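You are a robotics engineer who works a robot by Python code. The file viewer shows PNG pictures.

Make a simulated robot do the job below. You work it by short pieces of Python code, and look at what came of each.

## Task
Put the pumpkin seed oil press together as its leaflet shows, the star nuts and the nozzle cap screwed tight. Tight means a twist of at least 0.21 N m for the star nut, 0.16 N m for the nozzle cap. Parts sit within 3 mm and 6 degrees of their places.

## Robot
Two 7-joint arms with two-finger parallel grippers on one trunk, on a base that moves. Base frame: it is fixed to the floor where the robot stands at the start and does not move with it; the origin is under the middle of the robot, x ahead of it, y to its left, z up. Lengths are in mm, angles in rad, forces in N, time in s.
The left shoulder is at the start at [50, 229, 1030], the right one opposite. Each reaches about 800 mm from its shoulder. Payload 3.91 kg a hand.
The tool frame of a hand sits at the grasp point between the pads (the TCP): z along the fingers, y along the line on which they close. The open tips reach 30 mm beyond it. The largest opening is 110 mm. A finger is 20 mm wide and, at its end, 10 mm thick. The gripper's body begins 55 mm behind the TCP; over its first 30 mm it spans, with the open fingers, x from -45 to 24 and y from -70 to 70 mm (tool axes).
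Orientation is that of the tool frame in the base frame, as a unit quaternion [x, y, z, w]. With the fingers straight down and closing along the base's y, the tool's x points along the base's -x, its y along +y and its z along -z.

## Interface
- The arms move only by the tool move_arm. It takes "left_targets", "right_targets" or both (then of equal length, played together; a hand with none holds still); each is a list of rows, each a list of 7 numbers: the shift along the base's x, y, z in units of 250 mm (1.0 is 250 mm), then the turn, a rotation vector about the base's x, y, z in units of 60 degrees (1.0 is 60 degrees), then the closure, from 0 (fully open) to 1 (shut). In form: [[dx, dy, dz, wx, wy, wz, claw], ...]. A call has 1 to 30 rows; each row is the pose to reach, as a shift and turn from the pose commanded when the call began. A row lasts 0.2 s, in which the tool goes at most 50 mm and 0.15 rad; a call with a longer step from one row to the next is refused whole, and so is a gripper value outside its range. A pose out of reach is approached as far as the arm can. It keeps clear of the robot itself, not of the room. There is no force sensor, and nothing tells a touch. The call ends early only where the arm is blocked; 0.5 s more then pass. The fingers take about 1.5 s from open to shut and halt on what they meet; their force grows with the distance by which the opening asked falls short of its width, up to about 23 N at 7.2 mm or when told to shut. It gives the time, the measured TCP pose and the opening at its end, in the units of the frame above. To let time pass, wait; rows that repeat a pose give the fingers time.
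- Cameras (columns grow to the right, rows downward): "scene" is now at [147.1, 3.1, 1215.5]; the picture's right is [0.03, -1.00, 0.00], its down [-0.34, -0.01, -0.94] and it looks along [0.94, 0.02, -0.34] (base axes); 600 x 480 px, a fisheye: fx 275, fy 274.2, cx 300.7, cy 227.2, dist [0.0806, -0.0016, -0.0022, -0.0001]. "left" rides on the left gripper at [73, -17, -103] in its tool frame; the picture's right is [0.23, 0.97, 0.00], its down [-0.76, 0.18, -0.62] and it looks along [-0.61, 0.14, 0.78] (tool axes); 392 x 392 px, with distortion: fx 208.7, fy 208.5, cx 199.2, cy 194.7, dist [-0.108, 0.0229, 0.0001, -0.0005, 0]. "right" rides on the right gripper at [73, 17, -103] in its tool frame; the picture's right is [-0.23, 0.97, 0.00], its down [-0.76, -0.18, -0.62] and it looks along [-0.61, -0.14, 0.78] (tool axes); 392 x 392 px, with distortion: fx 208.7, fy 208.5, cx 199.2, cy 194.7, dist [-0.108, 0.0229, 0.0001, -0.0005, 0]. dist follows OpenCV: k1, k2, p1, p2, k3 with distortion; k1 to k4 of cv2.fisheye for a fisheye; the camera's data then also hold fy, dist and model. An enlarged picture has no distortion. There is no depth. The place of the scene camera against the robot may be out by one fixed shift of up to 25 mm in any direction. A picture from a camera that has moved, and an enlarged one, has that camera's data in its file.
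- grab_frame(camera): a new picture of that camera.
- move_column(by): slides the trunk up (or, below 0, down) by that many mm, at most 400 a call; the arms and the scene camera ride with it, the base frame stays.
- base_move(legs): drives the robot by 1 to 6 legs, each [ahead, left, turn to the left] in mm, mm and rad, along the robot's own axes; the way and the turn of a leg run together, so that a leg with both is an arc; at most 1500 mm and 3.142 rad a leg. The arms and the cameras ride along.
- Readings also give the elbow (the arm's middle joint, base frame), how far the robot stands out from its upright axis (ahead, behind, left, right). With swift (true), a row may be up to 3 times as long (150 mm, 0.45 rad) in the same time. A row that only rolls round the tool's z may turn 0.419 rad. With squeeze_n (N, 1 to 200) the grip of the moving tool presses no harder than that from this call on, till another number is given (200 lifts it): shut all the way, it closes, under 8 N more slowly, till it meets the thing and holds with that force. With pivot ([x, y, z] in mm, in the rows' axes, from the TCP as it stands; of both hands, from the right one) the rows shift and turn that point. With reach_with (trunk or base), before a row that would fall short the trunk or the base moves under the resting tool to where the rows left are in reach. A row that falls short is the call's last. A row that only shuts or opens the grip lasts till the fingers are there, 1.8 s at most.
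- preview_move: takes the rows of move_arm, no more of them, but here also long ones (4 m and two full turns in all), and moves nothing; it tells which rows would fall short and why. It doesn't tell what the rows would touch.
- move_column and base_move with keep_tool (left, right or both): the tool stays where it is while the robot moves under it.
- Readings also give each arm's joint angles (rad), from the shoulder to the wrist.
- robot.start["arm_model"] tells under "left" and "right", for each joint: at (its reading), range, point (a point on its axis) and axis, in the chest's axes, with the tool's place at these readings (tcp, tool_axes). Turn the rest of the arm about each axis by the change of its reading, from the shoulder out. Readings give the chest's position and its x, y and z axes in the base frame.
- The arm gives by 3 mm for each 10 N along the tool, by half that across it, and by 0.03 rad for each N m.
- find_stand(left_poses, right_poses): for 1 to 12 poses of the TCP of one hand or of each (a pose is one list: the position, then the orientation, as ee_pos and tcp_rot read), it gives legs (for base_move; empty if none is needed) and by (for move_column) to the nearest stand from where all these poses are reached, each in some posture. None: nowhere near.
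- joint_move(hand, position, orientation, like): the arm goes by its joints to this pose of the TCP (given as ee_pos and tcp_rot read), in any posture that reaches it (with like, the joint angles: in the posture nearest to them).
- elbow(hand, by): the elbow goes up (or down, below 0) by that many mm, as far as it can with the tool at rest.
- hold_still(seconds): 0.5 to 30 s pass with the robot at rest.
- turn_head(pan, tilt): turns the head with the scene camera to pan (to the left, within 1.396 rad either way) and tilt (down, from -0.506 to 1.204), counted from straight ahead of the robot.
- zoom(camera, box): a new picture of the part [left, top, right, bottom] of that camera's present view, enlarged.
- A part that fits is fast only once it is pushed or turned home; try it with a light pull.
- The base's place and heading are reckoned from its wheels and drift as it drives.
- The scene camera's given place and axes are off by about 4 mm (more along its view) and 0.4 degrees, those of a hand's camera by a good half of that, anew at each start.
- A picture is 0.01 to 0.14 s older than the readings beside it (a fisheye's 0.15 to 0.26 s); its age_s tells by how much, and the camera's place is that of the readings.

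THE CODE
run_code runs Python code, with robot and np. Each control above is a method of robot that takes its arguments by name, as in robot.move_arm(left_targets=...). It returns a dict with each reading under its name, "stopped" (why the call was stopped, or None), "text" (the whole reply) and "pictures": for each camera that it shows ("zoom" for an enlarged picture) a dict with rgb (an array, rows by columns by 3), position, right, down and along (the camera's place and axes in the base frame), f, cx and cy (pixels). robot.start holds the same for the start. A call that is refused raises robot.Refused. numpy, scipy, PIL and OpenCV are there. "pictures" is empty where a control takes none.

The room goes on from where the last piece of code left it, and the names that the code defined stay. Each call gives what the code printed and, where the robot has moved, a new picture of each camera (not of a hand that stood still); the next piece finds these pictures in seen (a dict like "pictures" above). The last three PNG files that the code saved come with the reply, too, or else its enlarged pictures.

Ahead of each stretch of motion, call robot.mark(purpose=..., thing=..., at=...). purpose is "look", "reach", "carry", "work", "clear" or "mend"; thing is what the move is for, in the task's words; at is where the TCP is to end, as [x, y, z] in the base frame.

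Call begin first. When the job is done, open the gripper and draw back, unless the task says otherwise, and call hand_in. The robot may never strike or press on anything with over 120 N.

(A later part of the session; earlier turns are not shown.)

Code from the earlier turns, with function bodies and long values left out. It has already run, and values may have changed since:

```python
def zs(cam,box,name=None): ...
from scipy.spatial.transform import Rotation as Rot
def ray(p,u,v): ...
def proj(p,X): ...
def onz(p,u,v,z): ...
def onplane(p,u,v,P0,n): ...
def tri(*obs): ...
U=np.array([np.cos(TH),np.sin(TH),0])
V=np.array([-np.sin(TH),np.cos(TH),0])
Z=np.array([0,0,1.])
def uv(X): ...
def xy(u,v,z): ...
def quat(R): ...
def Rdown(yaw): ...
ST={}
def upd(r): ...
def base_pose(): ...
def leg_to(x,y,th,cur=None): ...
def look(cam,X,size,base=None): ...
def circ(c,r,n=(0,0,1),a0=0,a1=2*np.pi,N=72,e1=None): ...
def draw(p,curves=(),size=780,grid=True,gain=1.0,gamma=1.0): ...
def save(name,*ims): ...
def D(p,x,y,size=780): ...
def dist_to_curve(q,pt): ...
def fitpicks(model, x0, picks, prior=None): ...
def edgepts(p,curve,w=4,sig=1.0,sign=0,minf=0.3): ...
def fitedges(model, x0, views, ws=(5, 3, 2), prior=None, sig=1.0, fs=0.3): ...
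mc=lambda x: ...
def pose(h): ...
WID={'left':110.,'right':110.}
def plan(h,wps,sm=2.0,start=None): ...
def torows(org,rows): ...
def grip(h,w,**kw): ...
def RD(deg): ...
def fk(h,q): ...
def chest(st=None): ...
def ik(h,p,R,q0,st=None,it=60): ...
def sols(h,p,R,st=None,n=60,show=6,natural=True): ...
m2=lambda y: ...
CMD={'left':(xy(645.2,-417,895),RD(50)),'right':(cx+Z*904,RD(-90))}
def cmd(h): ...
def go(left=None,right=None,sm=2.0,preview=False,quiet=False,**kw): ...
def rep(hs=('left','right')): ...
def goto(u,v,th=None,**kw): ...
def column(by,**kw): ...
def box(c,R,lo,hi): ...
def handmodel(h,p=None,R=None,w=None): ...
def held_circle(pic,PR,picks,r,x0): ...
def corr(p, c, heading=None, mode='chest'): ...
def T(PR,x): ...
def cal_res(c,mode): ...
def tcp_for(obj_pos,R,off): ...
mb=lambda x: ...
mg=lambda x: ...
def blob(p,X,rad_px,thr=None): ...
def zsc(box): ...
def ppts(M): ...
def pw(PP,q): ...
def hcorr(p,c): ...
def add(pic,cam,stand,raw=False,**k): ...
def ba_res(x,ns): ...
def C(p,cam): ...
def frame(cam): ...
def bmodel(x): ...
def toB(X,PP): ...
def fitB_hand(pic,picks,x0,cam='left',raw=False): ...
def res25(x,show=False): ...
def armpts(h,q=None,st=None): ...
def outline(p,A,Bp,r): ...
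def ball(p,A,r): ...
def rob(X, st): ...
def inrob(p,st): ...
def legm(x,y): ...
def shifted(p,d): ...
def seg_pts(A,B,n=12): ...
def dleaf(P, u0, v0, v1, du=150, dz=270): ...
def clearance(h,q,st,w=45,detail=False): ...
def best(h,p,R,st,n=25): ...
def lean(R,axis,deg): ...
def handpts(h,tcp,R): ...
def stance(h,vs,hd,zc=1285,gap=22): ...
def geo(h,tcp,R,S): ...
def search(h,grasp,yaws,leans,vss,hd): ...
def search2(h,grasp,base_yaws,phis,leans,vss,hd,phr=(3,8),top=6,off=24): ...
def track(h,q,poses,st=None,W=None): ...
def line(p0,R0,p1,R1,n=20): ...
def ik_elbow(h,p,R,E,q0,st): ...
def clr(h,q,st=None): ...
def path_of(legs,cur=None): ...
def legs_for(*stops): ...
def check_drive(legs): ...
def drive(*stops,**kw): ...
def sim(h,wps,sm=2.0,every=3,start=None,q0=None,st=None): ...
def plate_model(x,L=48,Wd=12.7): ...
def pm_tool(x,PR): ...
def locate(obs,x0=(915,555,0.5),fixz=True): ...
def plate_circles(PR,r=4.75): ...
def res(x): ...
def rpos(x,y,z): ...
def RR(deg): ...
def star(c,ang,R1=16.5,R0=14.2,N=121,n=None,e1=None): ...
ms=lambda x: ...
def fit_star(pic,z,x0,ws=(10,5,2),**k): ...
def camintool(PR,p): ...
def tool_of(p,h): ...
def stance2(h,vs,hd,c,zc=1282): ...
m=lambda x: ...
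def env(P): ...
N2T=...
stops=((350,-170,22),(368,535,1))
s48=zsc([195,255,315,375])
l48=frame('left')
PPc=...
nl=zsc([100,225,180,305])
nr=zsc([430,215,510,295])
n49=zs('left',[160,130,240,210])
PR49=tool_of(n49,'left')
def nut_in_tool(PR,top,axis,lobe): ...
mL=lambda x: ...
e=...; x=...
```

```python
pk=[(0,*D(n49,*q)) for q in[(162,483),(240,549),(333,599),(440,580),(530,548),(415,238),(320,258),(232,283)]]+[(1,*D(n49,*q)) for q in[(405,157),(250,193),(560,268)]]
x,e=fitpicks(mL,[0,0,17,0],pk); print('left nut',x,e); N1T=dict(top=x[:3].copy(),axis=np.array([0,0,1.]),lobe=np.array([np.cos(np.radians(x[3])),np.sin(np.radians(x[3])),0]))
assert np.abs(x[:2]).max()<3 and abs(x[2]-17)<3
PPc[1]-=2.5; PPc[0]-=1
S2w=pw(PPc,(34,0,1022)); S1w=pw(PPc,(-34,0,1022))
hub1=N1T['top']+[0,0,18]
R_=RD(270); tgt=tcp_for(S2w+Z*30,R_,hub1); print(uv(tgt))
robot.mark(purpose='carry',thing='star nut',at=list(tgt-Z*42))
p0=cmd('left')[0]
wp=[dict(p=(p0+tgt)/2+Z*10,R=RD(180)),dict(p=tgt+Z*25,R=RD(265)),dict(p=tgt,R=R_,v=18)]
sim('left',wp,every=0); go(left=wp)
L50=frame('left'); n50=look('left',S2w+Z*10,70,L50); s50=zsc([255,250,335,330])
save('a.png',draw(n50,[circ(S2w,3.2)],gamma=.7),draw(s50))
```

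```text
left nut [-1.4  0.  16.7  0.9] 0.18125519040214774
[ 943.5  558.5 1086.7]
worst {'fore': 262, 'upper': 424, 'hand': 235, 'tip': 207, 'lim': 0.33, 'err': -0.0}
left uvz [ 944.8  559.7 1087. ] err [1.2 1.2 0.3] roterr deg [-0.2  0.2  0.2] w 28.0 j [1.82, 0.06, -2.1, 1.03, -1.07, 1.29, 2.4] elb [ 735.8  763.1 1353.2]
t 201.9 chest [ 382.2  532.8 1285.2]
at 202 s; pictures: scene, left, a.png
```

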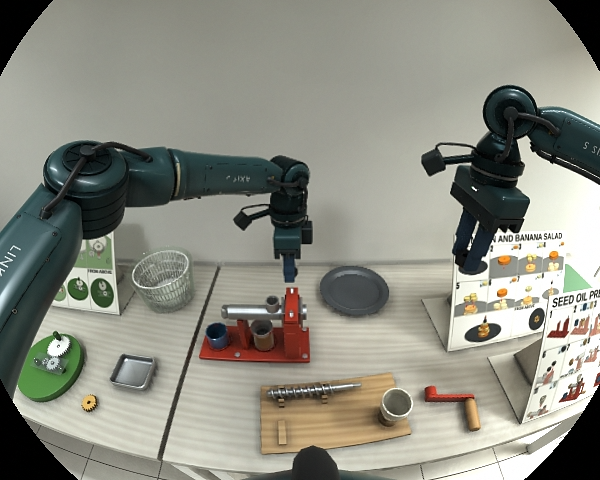

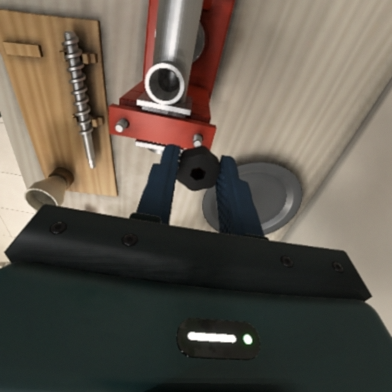

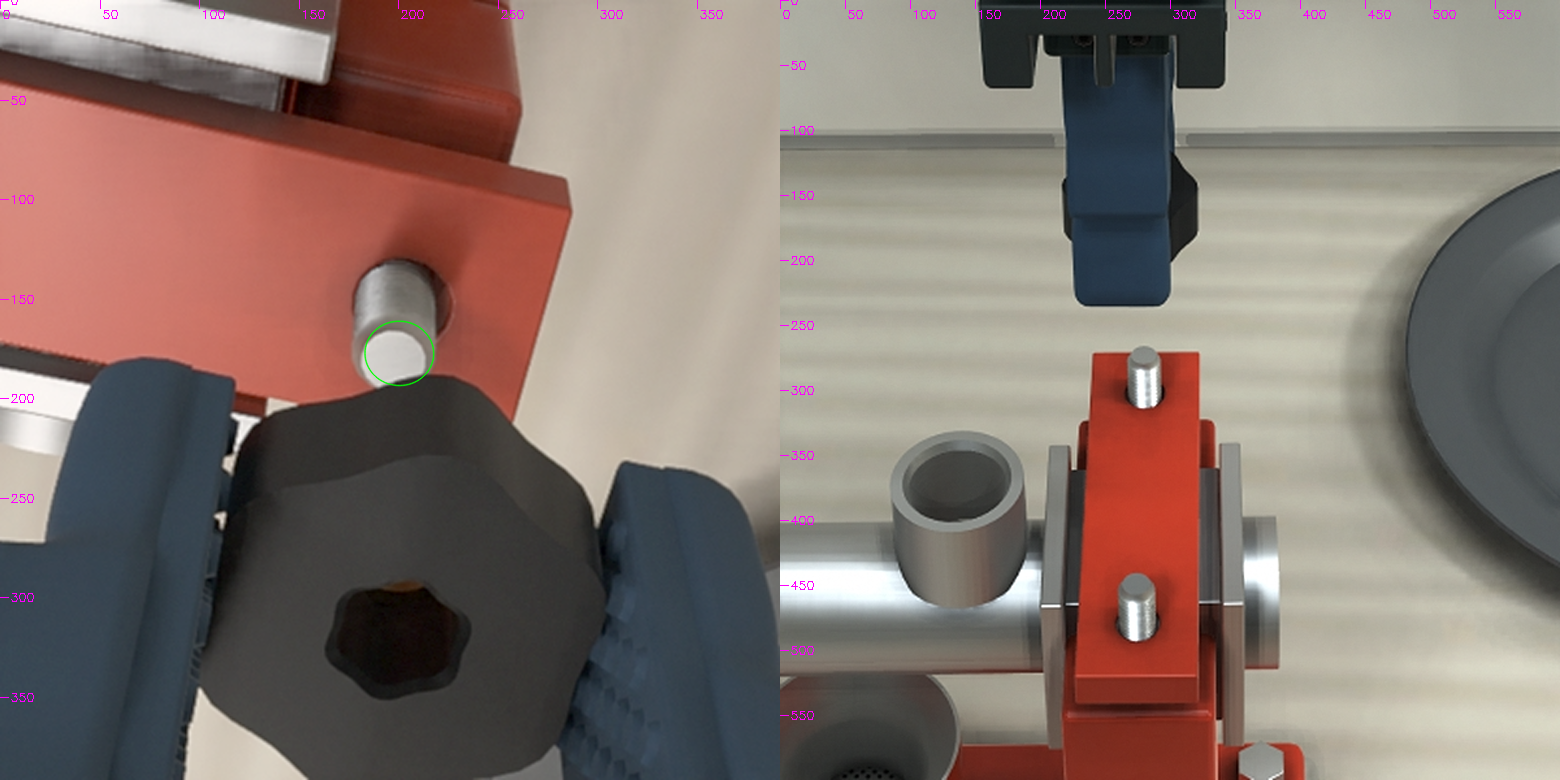

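```python
PR=tool_of(n50,'left'); n50b=zs('left',[100,100,165,165])
stud=onz(*D(n50,393,361),1022); hub=T(PR,hub1); print('stud',uv(stud),'hub',uv(hub),'d',uv(stud-hub),'tilt',np.round(uv(PR[1][:,2]),4).tolist())
sc=C(s50,'scene'); A=onplane(*D(sc,1130.5,210),stud,U); Bq=onplane(*D(sc,1143.5,355),stud,U); print('scene dv',uv(Bq-A))
g=n50b['rgb'].astype(float); msk=(g.min(2)>150)&(g.max(2)-g.min(2)<25); c0=proj(n50b,S1w); yy,xx=np.mgrid[:392,:392]; msk&=((xx-c0[0])**2+(yy-c0[1])**2<40**2)
save('a.png',draw(n50b,[circ(S1w,3.2)],gamma=.8))
```

```text
stud [ 943.2  556.2 1022. ] hub [ 943.8  557.5 1053.4] d [ -0.6  -1.2 -31.4] tilt [-0.0028, -0.0018, -1.0]
scene dv [  0.   -2.2 -44.3]
at 202 s; pictures: a.png
```

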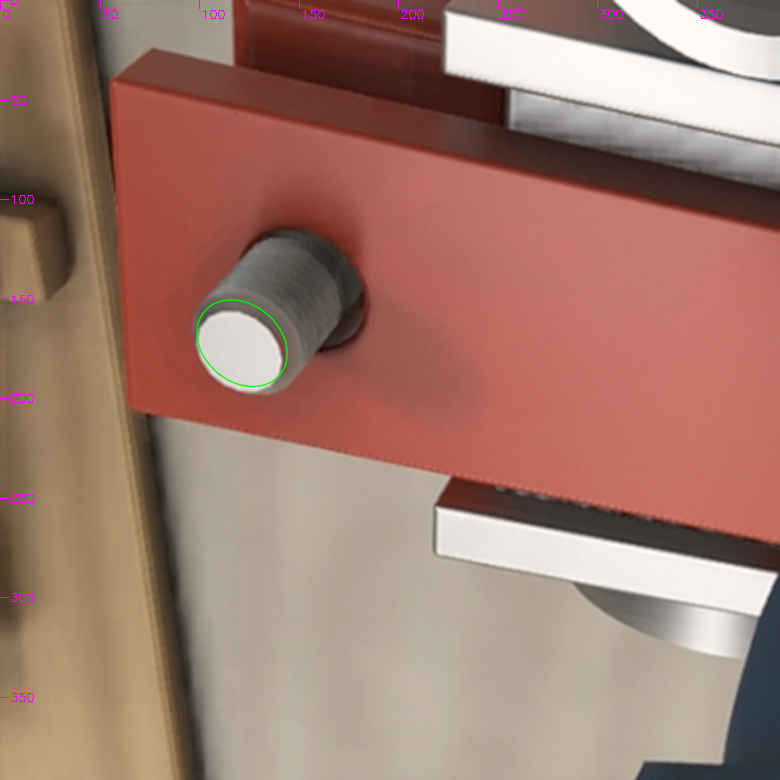

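```python
stud2=stud+V*-0.5; stud1=onz(*D(n50b,239,351),1022)+V*-0.5; print(uv(stud1),np.linalg.norm(stud2-stud1))
def tool(h): return tool_of(frame(h),h)
d=stud2-hub
go(left=[dict(d=np.r_[d[:2],-27.5],v=14)],sm=1.0)
PR=tool('left'); hub=T(PR,hub1); print('hub-stud',uv(hub-stud2))
s51=zsc([262,262,322,322]); save('a.png',draw(s51))
```

```text
[ 875.4  555.  1022. ] 67.83520889918965
left uvz [ 942.4  557.7 1059.1] err [-0.6  1.  -0.1] roterr deg [-0.2  0.2  0.2] w 28.0 j [1.77, 0.05, -2.12, 1.02, -1.09, 1.24, 2.41] elb [ 737.4  759.  1336. ]
t 203.5 chest [ 382.2  532.8 1285.2]
hub-stud [ 0.2 -0.5  4.3]
at 204 s; pictures: scene, left, a.png
```

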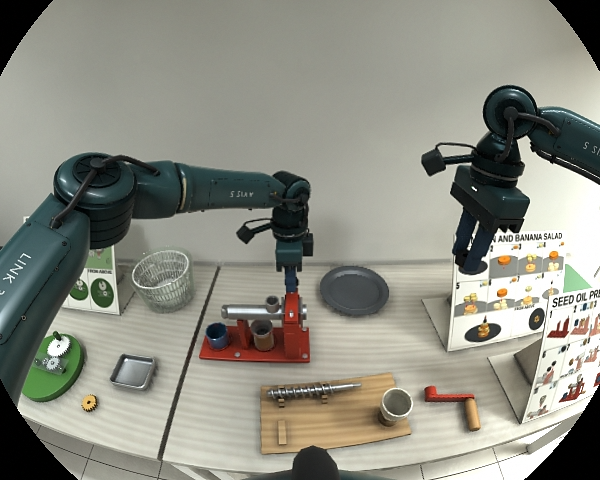

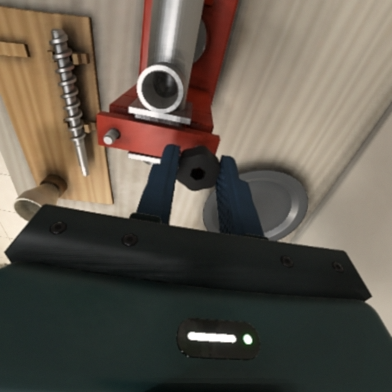

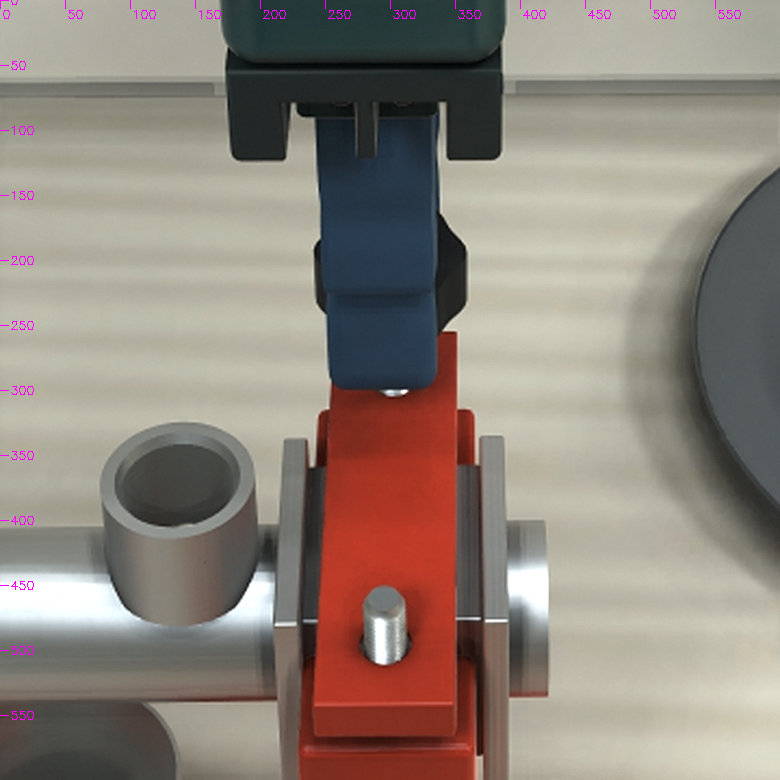

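```python
BIAS=PR[0]-cmd('left')[0]; print('bias',uv(BIAS))
def status(h,hubT,ref):
    PR=tool(h); hub=T(PR,hubT); e=PR[0]-cmd(h)[0]-BIAS; re=np.degrees(uv(Rot.from_matrix(PR[1]@cmd(h)[1].T).as_rotvec()))
    print('hub-ref',uv(hub-ref),'lag',uv(e),'roterr',np.round(re,2).tolist(),'w',ST[h+'_width'],'j7',ST[h+'_joint angles'][6]); return e,re
for dz in(-8,-5,-4):
    go(left=[dict(d=Z*dz,v=4)],sm=0.5,quiet=True); e,_=status('left',hub1,stud2)
    if e[2]>1.0: break
n52=zs('left',[150,110,250,210]); s52=zsc([262,262,322,322]); save('a.png',draw(n52,gamma=.6),draw(s52))
```

```text
bias [ 0.5 -0.1  1.8]
hub-ref [ 0.4 -0.7 -5.9] lag [ 0.3 -0.2 -2.1] roterr [-0.12, 0.26, 0.12] w 28.0 j7 2.407
hub-ref [ 1.  -0.3 -8.3] lag [0.8 0.3 0.4] roterr [-0.17, 0.1, 0.26] w 28.0 j7 2.407
hub-ref [ 1.1 -0.3 -8.4] lag [0.9 0.3 4.3] roterr [-0.19, 0.01, 0.29] w 28.0 j7 2.405
at 206 s; pictures: scene, left, a.png
```

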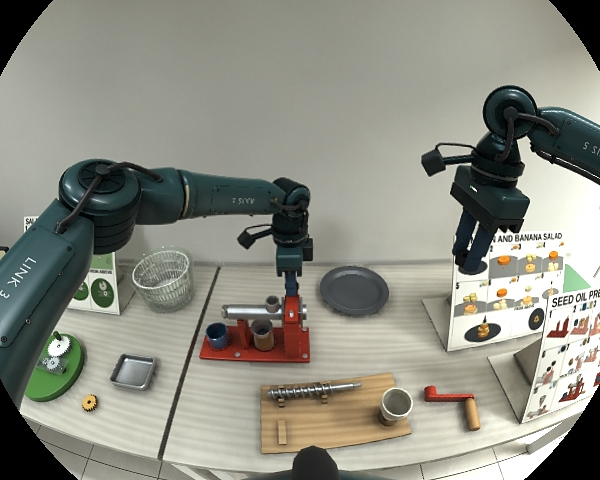

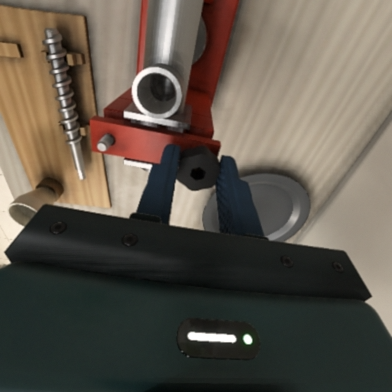

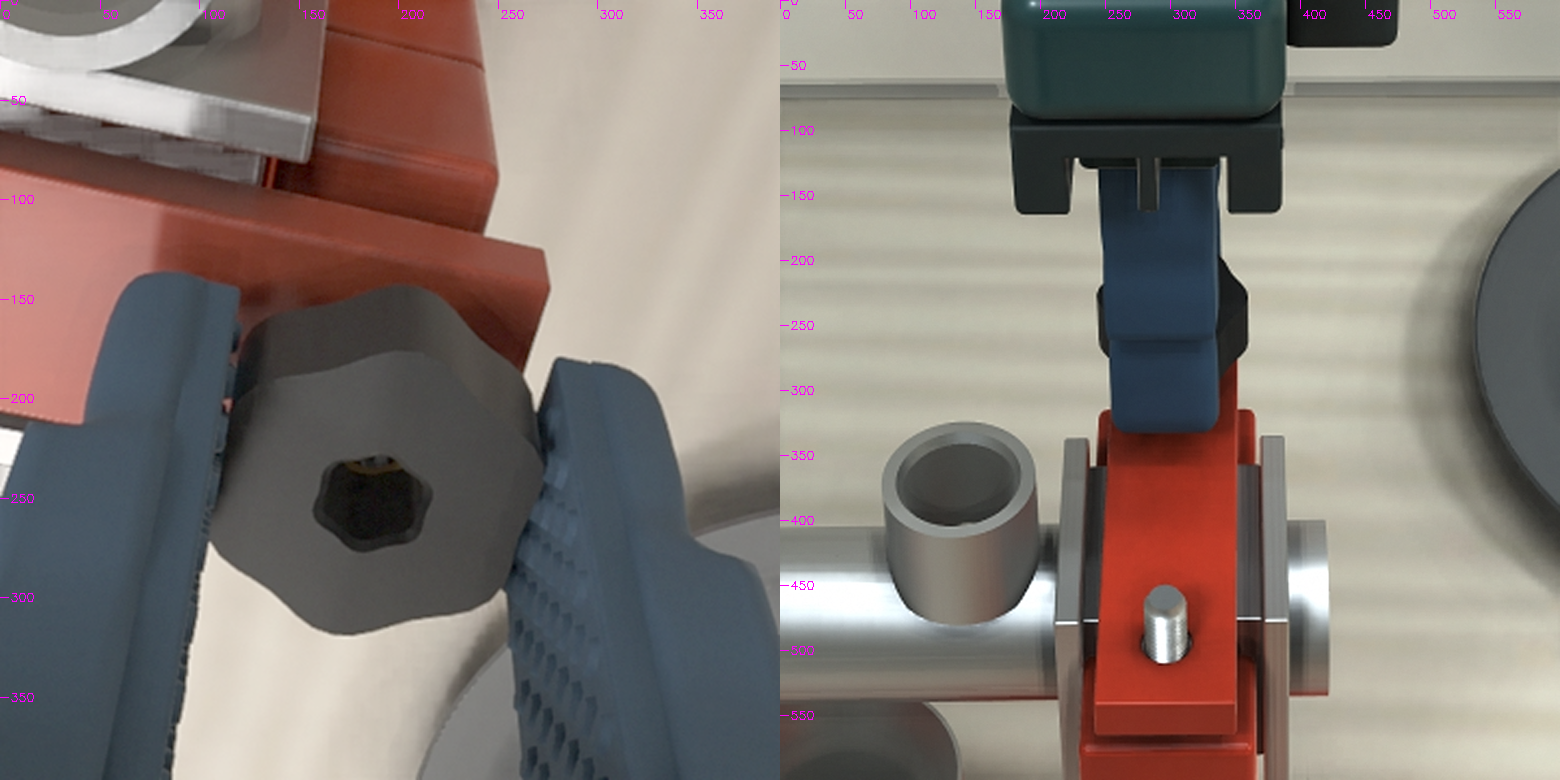

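```python
def twist(h,axis,pivT,deg,adv=0.,om=0.14,shift=None,**kw):
    # turn by deg about axis (right-hand rule) through the tool point pivT, advancing adv along it
    p0,R0=cmd(h); axis=np.array(axis,float); c=p0+R0@np.array(pivT,float); n=max(1,int(np.ceil(abs(np.radians(deg))/om))); rows=[]; sh=np.zeros(3) if shift is None else shift
    for i in range(1,n+1):
        t=i/n; Rr=Rot.from_rotvec(axis*np.radians(deg)*t); R=Rr*Rot.from_matrix(R0); rows.append((c+axis*adv*t+sh*min(1,i/2)-R.apply(pivT),R,WID[h]))
    org=(p0,Rot.from_matrix(R0))
    for i in range(0,n,30):
        r=upd(robot.move_arm(**{h+'_targets':torows(org,rows[i:i+30])},**kw)); last=rows[min(i+29,n-1)]; org=(last[0],last[1]); CMD[h]=(last[0],last[1].as_matrix())
        extra=[l for l in r['text'].split('\n') if not any(l.startswith(k) for k in ST) and not l.startswith('at ')]
        if extra: print('NOTE',extra)
        if r.get('stopped') or any('short' in l for l in extra): CMD[h]=None; break
    return r
hub1=hub1+[-0.3,0,0]
robot.mark(purpose='work',thing='star nut',at=list(cmd('left')[0]))
twist('left',-Z,hub1,90,adv=0.8,shift=Z*2.5); status('left',hub1,stud2)
n53=zs('left',[150,110,250,210]); s53=zsc([262,262,322,322]); save('a.png',draw(n53,gamma=.6),draw(s53))
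```

```text
hub-ref [-2.   1.1 -8. ] lag [-2.3  1.8  3.1] roterr [0.09, -0.07, 0.22] w 28.0 j7 0.869
at 209 s; pictures: scene, left, a.png
```

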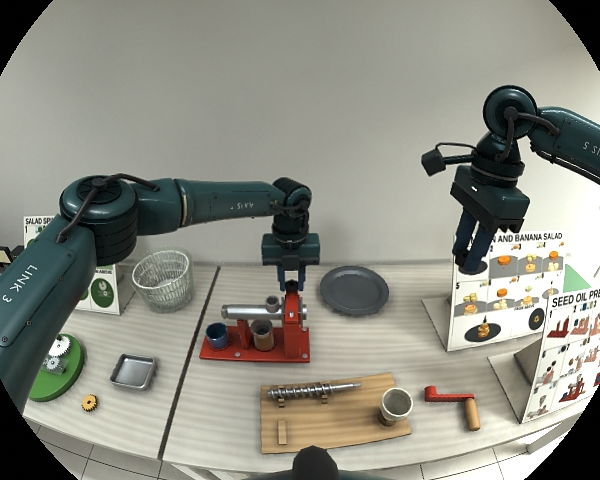

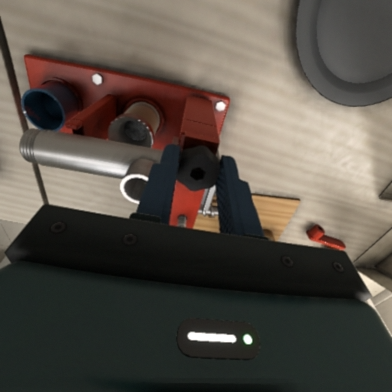

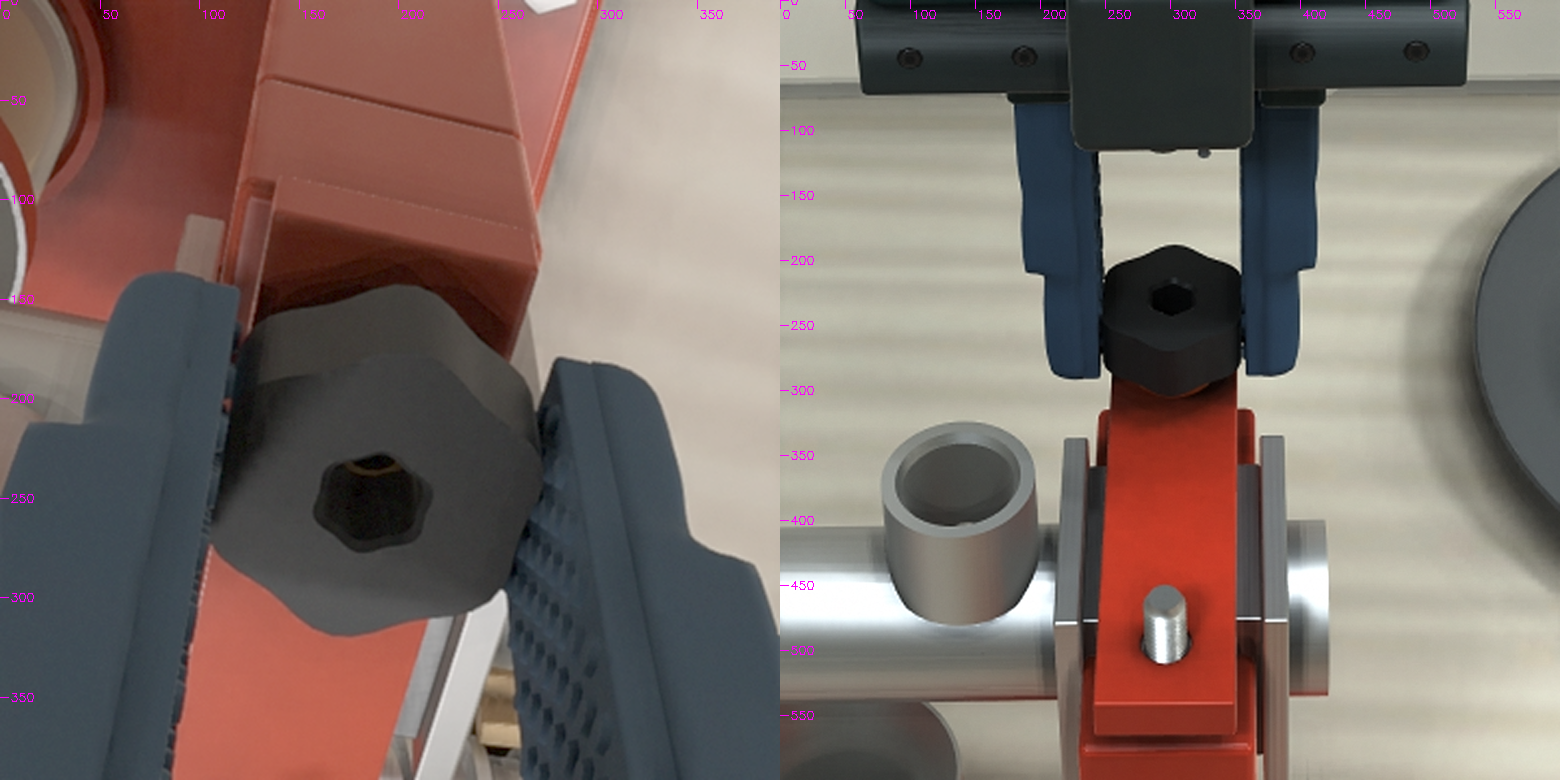

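```python
rep(['left'])
twist('left',-Z,hub1,90,adv=0.6); status('left',hub1,stud2); rep(['left'])
n54=zs('left',[150,110,250,210]); s54=zsc([262,262,322,322]); save('a.png',draw(n54,gamma=.6),draw(s54))
```

```text
left uvz [ 944.2  557.8 1047.2] err [-0.5  2.7  3.3] roterr deg [-0.  -0.1  0.3] w 28.0 j [1.68, 0.08, -1.98, 1.0, -1.26, 1.3, 0.87] elb [ 739.8  764.4 1312.3]
t 208.6 chest [ 380.4  533.  1285.5]
hub-ref [ 1.1  1.8 -8.5] lag [0.8 2.6 3.1] roterr [-0.07, -0.23, 0.15] w 28.0 j7 -0.686
left uvz [ 944.3  555.5 1048.5] err [1.2 2.2 5.2] roterr deg [-0.2 -0.2  0.3] w 28.0 j [1.64, 0.09, -1.89, 1.01, -1.34, 1.34, -0.69] elb [ 743.6  768.4 1300.8]
t 211.4 chest [ 380.8  532.  1284. ]
at 211 s; pictures: scene, left, a.png
```

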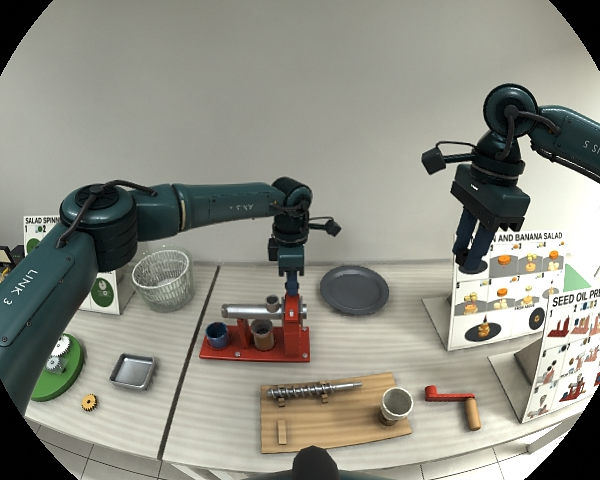

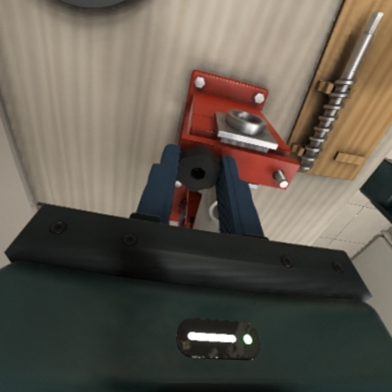

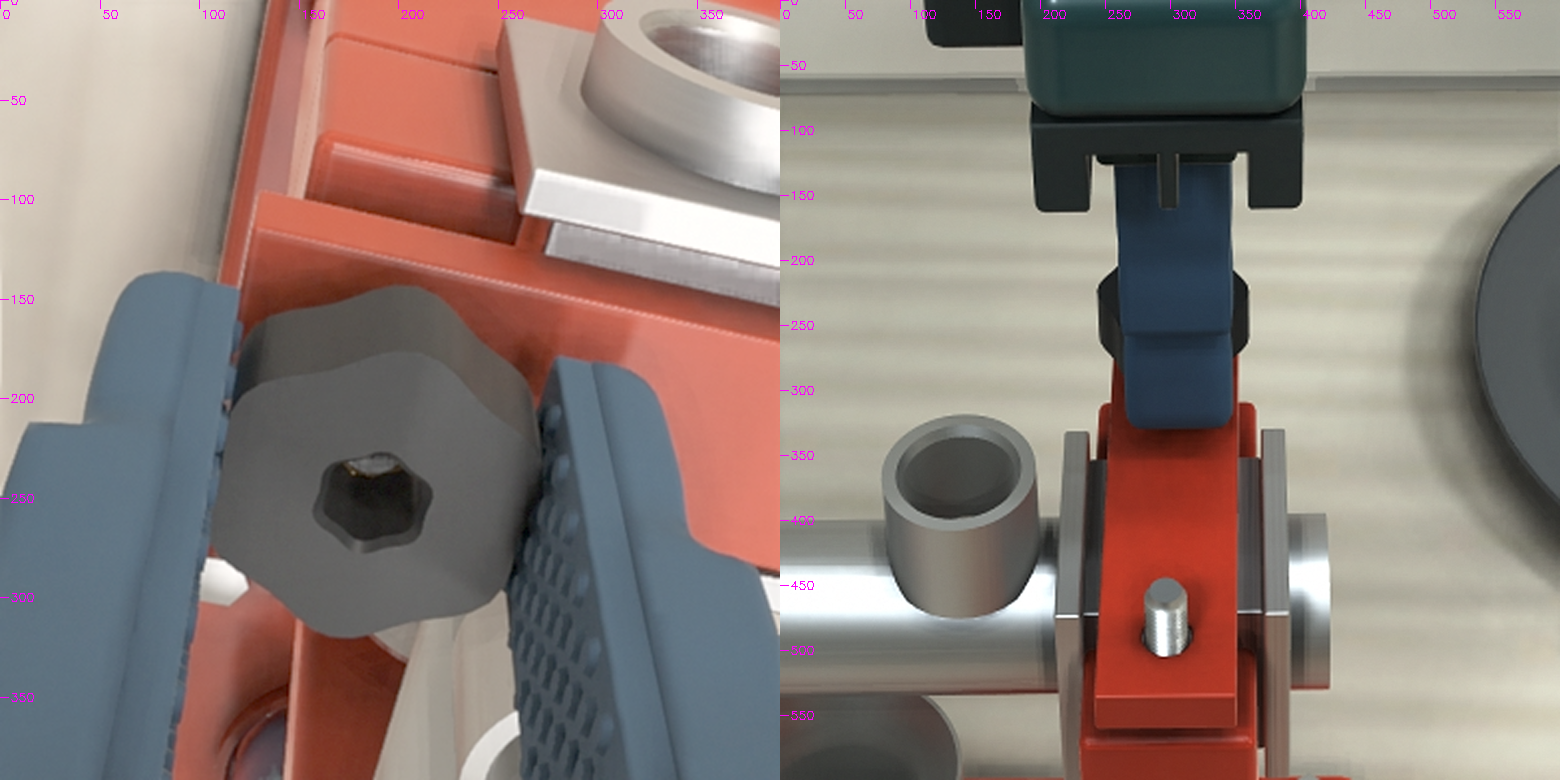

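```python
twist('left',-Z,hub1,120,adv=0.3,shift=xy(0,1.0,0.5)); status('left',hub1,stud2); rep(['left'])
n55=zs('left',[150,110,250,210]); s55=zsc([262,262,322,322]); save('a.png',draw(n55,gamma=.6),draw(s55,gamma=.7))
```

```text
hub-ref [ 1.7  0.  -9.4] lag [1.3 0.  2.1] roterr [-0.42, -0.15, 0.2] w 28.0 j7 -2.766
left uvz [ 941.6  558.6 1046.4] err [0.1 1.7 2.9] roterr deg [-0.4 -0.   0.2] w 28.0 j [1.6, 0.12, -1.81, 1.03, -1.42, 1.38, -2.77] elb [ 745.5  777.1 1290.4]
t 214.8 chest [ 381.   532.6 1285.4]
at 215 s; pictures: scene, left, a.png
```

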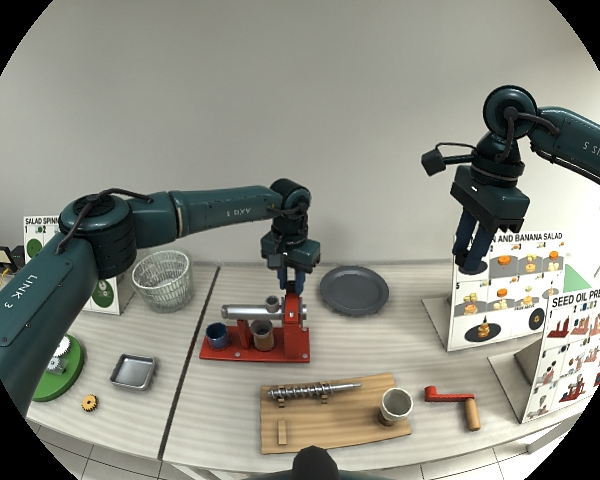

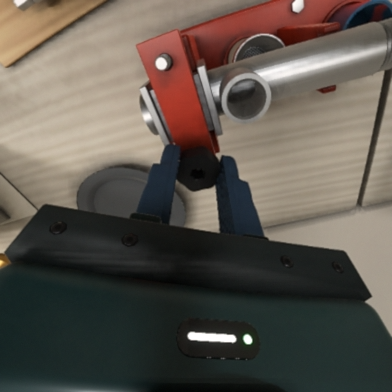

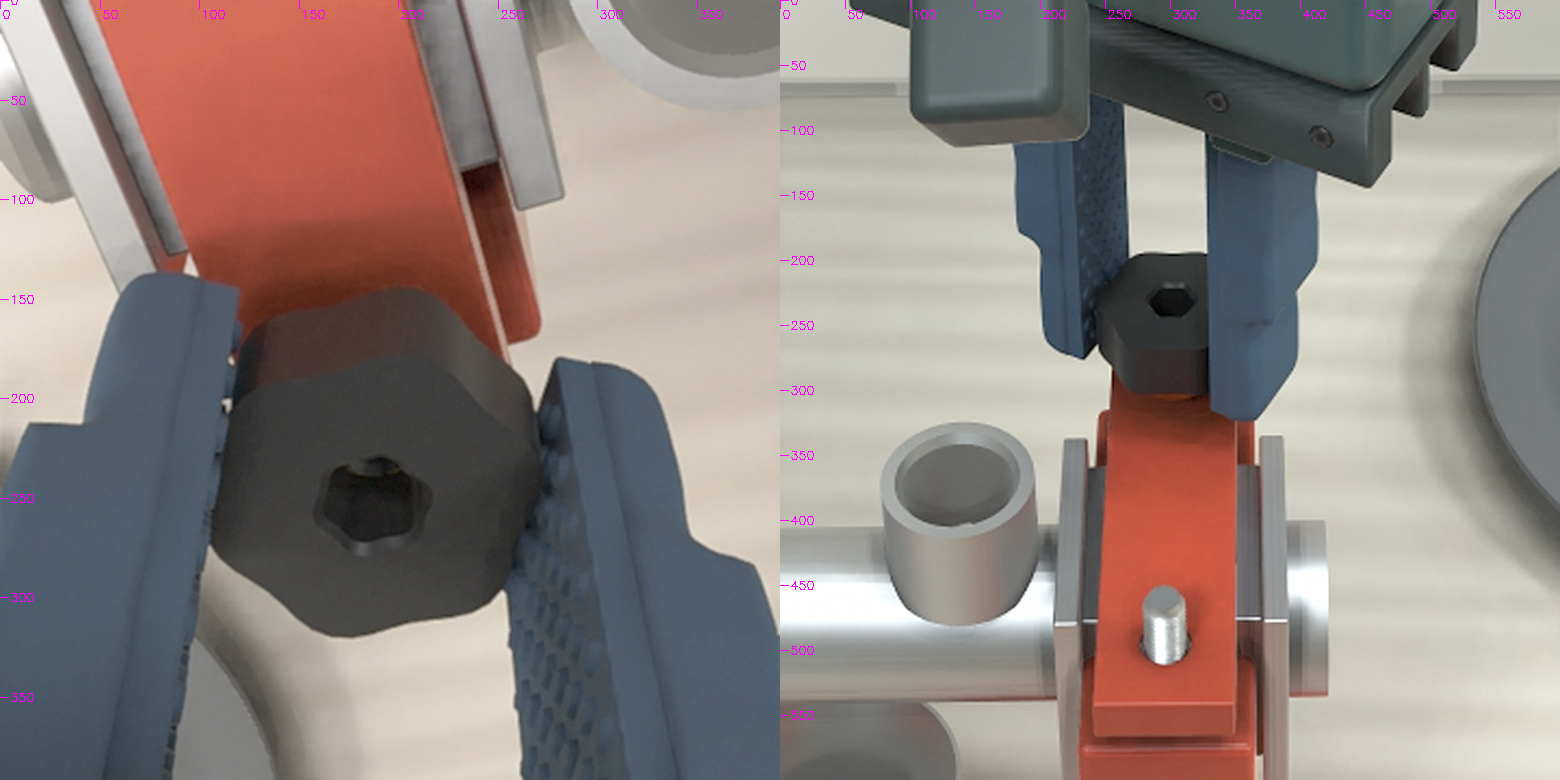

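```python
def roll(h,deg,adv=0.,om=0.41):
    # about the tool's own z; positive = clockwise seen from behind the hand
    p0,R0=cmd(h)
    try: return twist(h,R0[:,2],[0,0,0],deg,adv=adv,om=om)
    except robot.Refused as ex:
        print('refused fast roll with advance'); raise
p0,R0=cmd('left'); c=p0+R0@np.r_[hub1[:2],0]
go(left=[dict(p=c+Z*2.0,w=40,t=2)],sm=0.5,quiet=True)
roll('left',-300); rep(['left'])
n56=zs('left',[150,110,250,210]); s56=zsc([262,262,322,322]); save('a.png',draw(n56,gamma=.6),draw(s56,gamma=.7))
```

```text
left uvz [ 942.5  557.9 1045.9] err [-0.5  1.8  0.4] roterr deg [-0.1  0.1  0.1] w 39.9 j [1.76, 0.04, -2.14, 1.02, -1.09, 1.22, 2.41] elb [ 738.2  758.5 1330.5]
t 219.1 chest [ 381.4  531.8 1283.8]
at 219 s; pictures: scene, left, a.png
```

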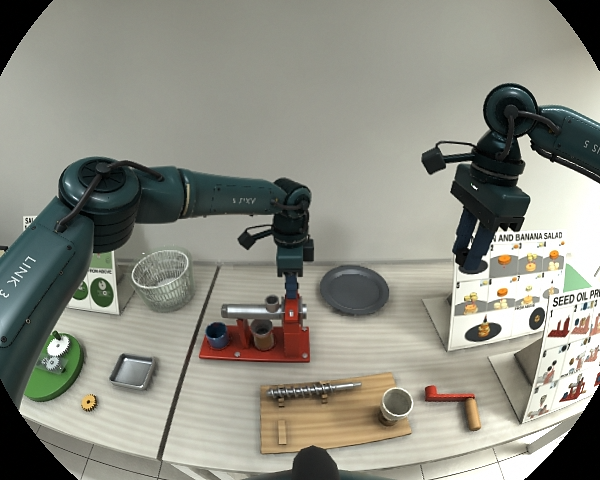

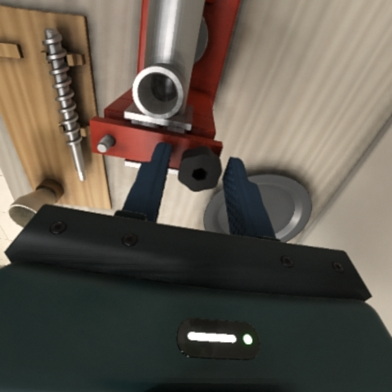

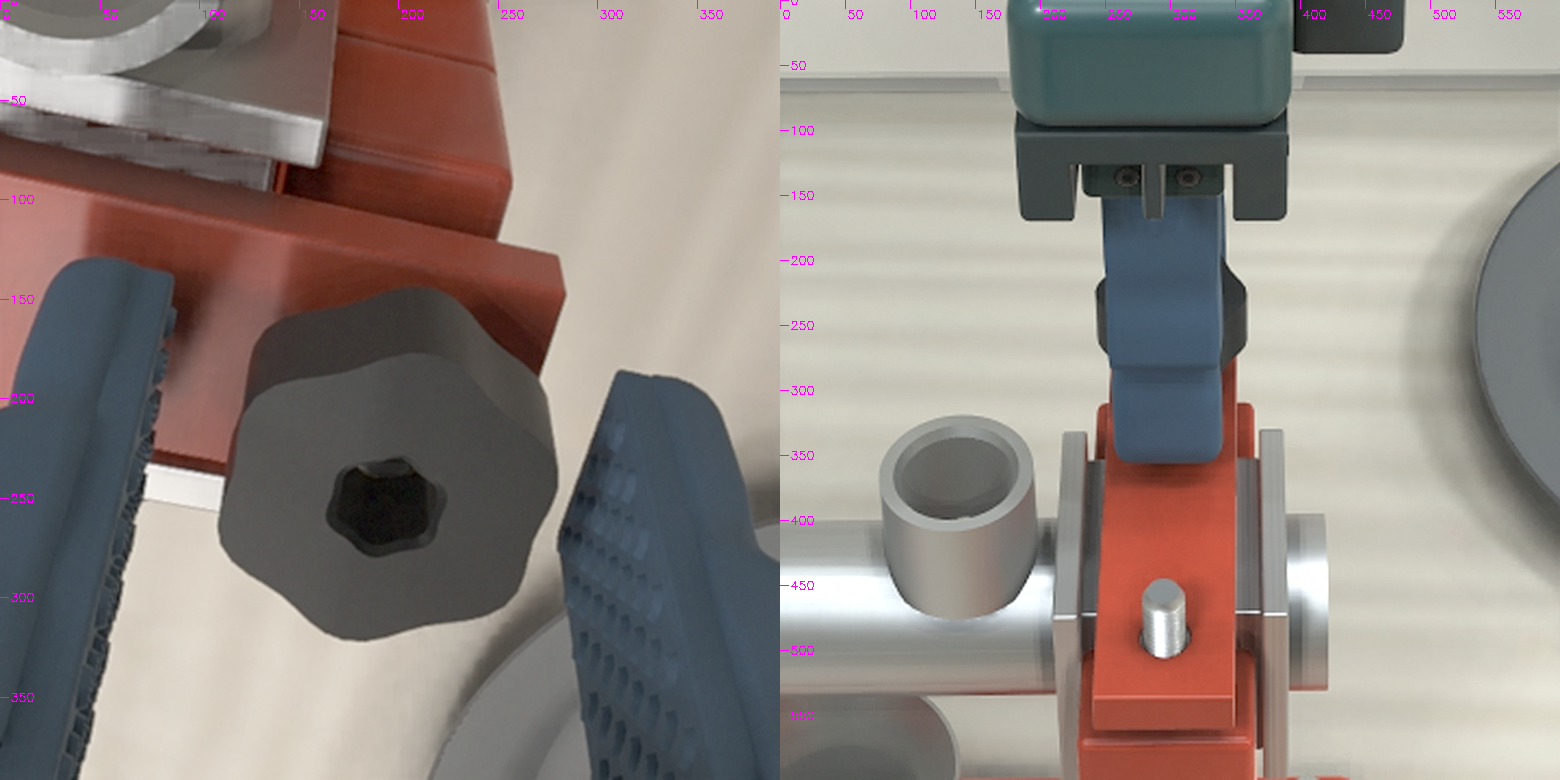

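```python
go(left=[dict(d=xy(1.0,-0.8,0),w=0,t=1)],sm=0.0,quiet=True); grip('left',0)
hub1=np.array([0,0,34.7]); status('left',hub1,stud2)
for k in range(2):
    roll('left',150,om=0.3); e,re=status('left',hub1,stud2)
    if re[2]>0.8 or ST['left_width']>28.6: break
n57=zs('left',[150,110,250,210]); s57=zsc([262,262,322,322]); save('a.png',draw(n57,gamma=.6),draw(s57,gamma=.7))
```

```text
left width 28.1
hub-ref [  0.7  -0.1 -10.6] lag [-0.5  0.4 -1.2] roterr [0.09, 0.16, 0.03] w 28.1 j7 2.403
hub-ref [ -0.    1.1 -10.9] lag [-1.2  1.7 -1.5] roterr [-0.03, 0.02, -0.27] w 28.1 j7 -0.176
hub-ref [  1.2   0.7 -10.8] lag [ 0.1  1.3 -1.3] roterr [-0.07, 0.22, -0.26] w 28.1 j7 -2.786
at 225 s; pictures: scene, left, a.png
```

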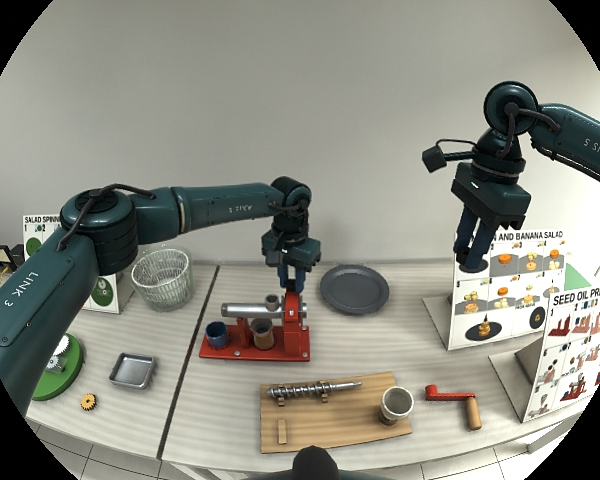

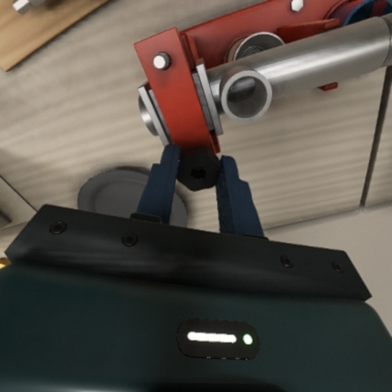

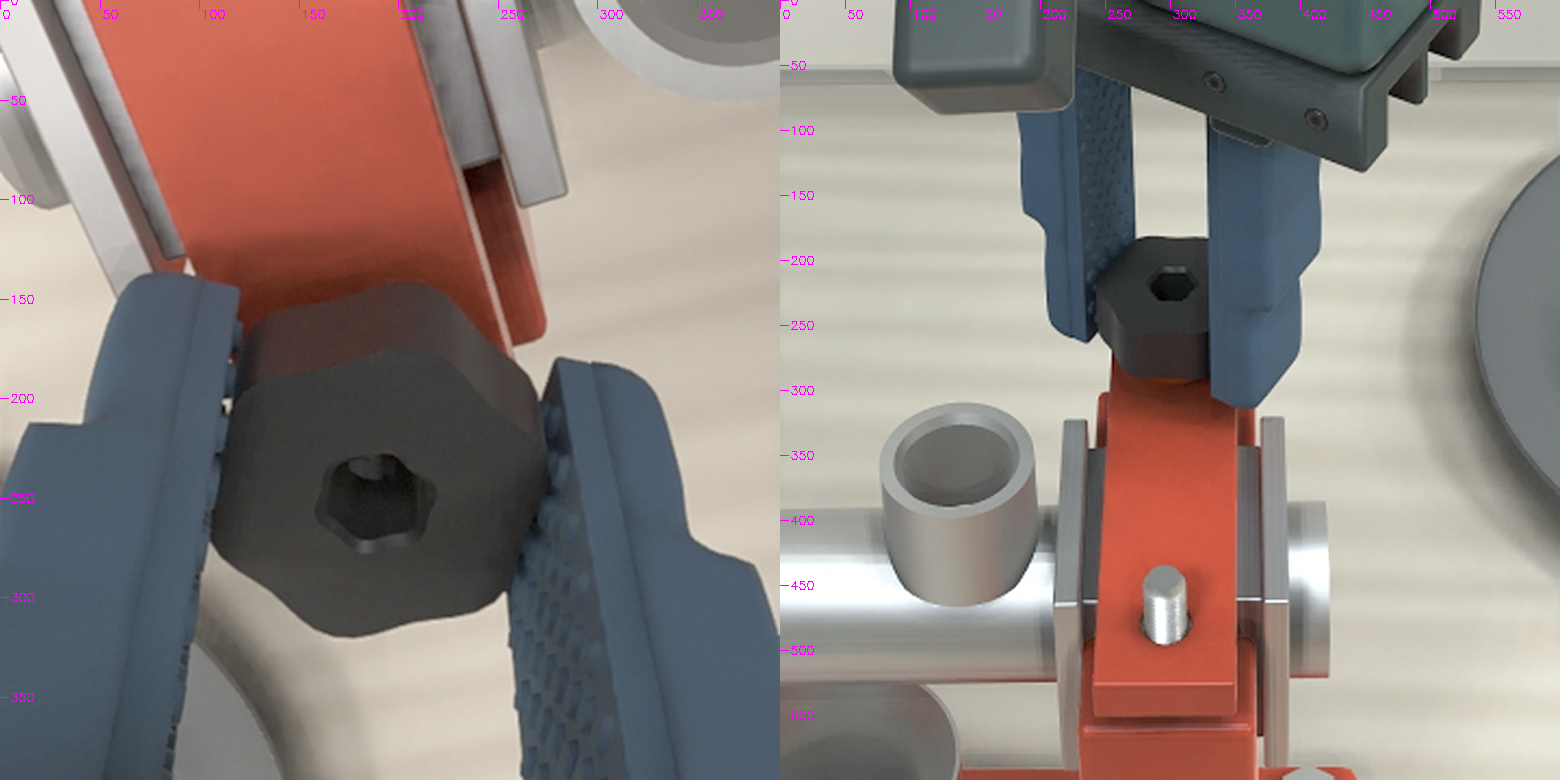

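```python
import inspect
rep(['left','right'])
print('hub1',hub1,'stud2',uv(stud2),'stud1',uv(stud1),'BIAS',BIAS, 'N2T',N2T)
a=zsc([262,262,322,322]); b=frame('left'); c=frame('scene')
save('a.png',draw(a),draw(b)); save('b.png',draw(c,size=1000))
status('left',hub1,stud2)
```

```text
left uvz [ 943.5  556.7 1045.1] err [-0.5  1.4 -0.4] roterr deg [-0.   0.3 -0.2] w 28.1 j [1.6, 0.1, -1.82, 1.0, -1.41, 1.38, -2.79] elb [ 740.6  774.1 1290. ]
right uvz [ 798.5  292.5 1235.1] err [-1.4  0.1  0.3] roterr deg [-0.1 -0.1 -0.1] w 28.1 j [2.08, 0.93, -1.76, 1.87, -1.21, 1.7, -0.65] elb [ 608.6   66.9 1382.5]
t 224.9 chest [ 380.8  532.9 1285.6]
hub1 [ 0.   0.  34.7] stud2 [ 943.2  555.7 1022. ] stud1 [ 875.4  555.  1022. ] BIAS [ 0.5 -0.   1.8] N2T {'top': array([ 2.7,  0.2, 18.5]), 'axis': array([-0.2,  0. ,  1. ]), 'lobe': array([0.5, 0.9, 0.1])}
hub-ref [  1.2   0.7 -10.8] lag [ 0.1  1.3 -1.3] roterr [-0.07, 0.22, -0.26] w 28.1 j7 -2.786
at 225 s; pictures: a.png, b.png
```

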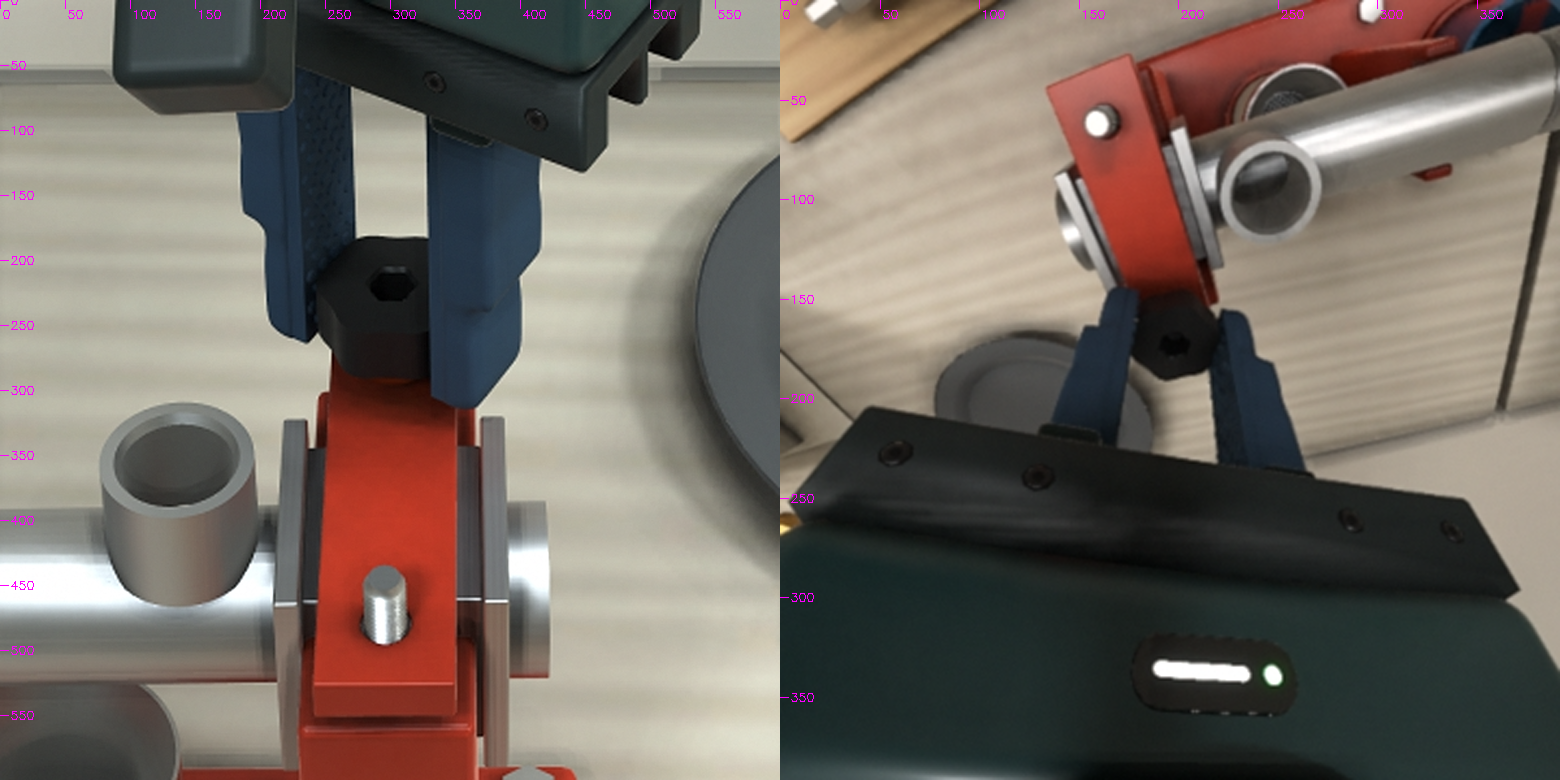

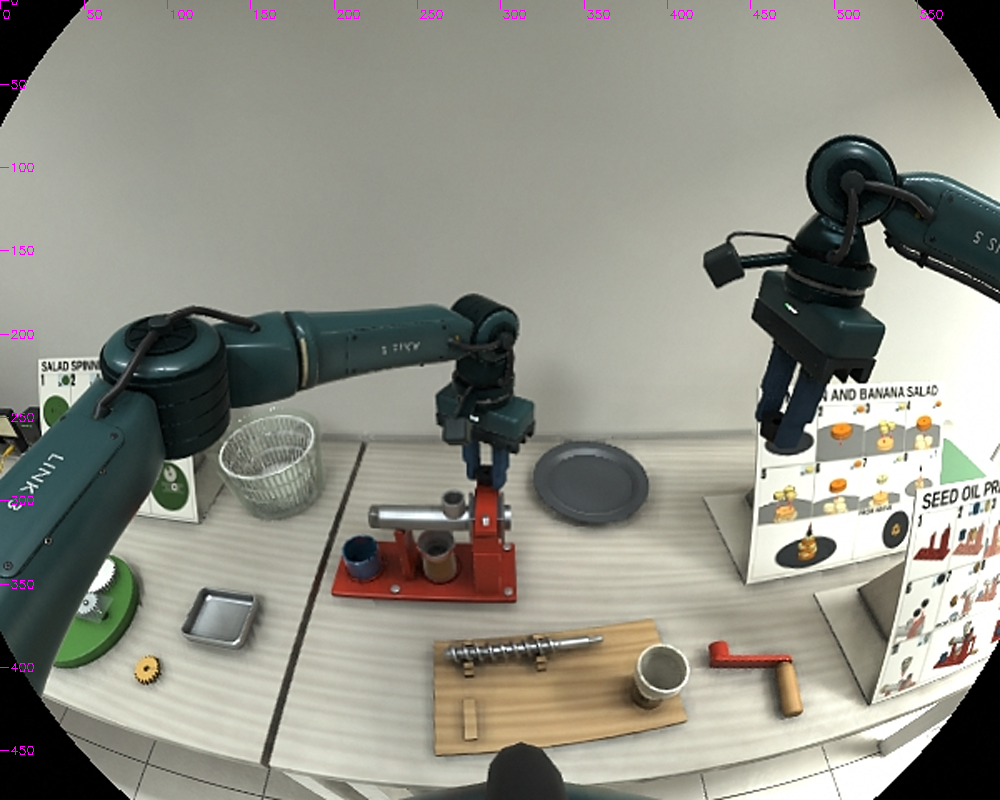

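```python
print(uv(cmd('left')[0]))
robot.mark(purpose='work',thing='star nut',at=cmd('left')[0].tolist())
go(left=[dict(w=40,t=2,d=-Z*0.8+V*0.0)],sm=0.5,quiet=True)
roll('left',-300)
status('left',hub1,stud2)
b=frame('left'); a=zsc([262,262,322,322])
save('a.png',draw(a),draw(b,[circ(T(tool_of(b,'left'),[0,0,16.7]),Z,15.6)] if False else []))
```

```text
[ 944.   555.2 1045.5]
hub-ref [  1.1  -0.6 -11. ] lag [-0.1  0.  -0.8] roterr [-0.25, 0.07, 0.02] w 40.1 j7 2.407
at 229 s; pictures: scene, left, a.png
```

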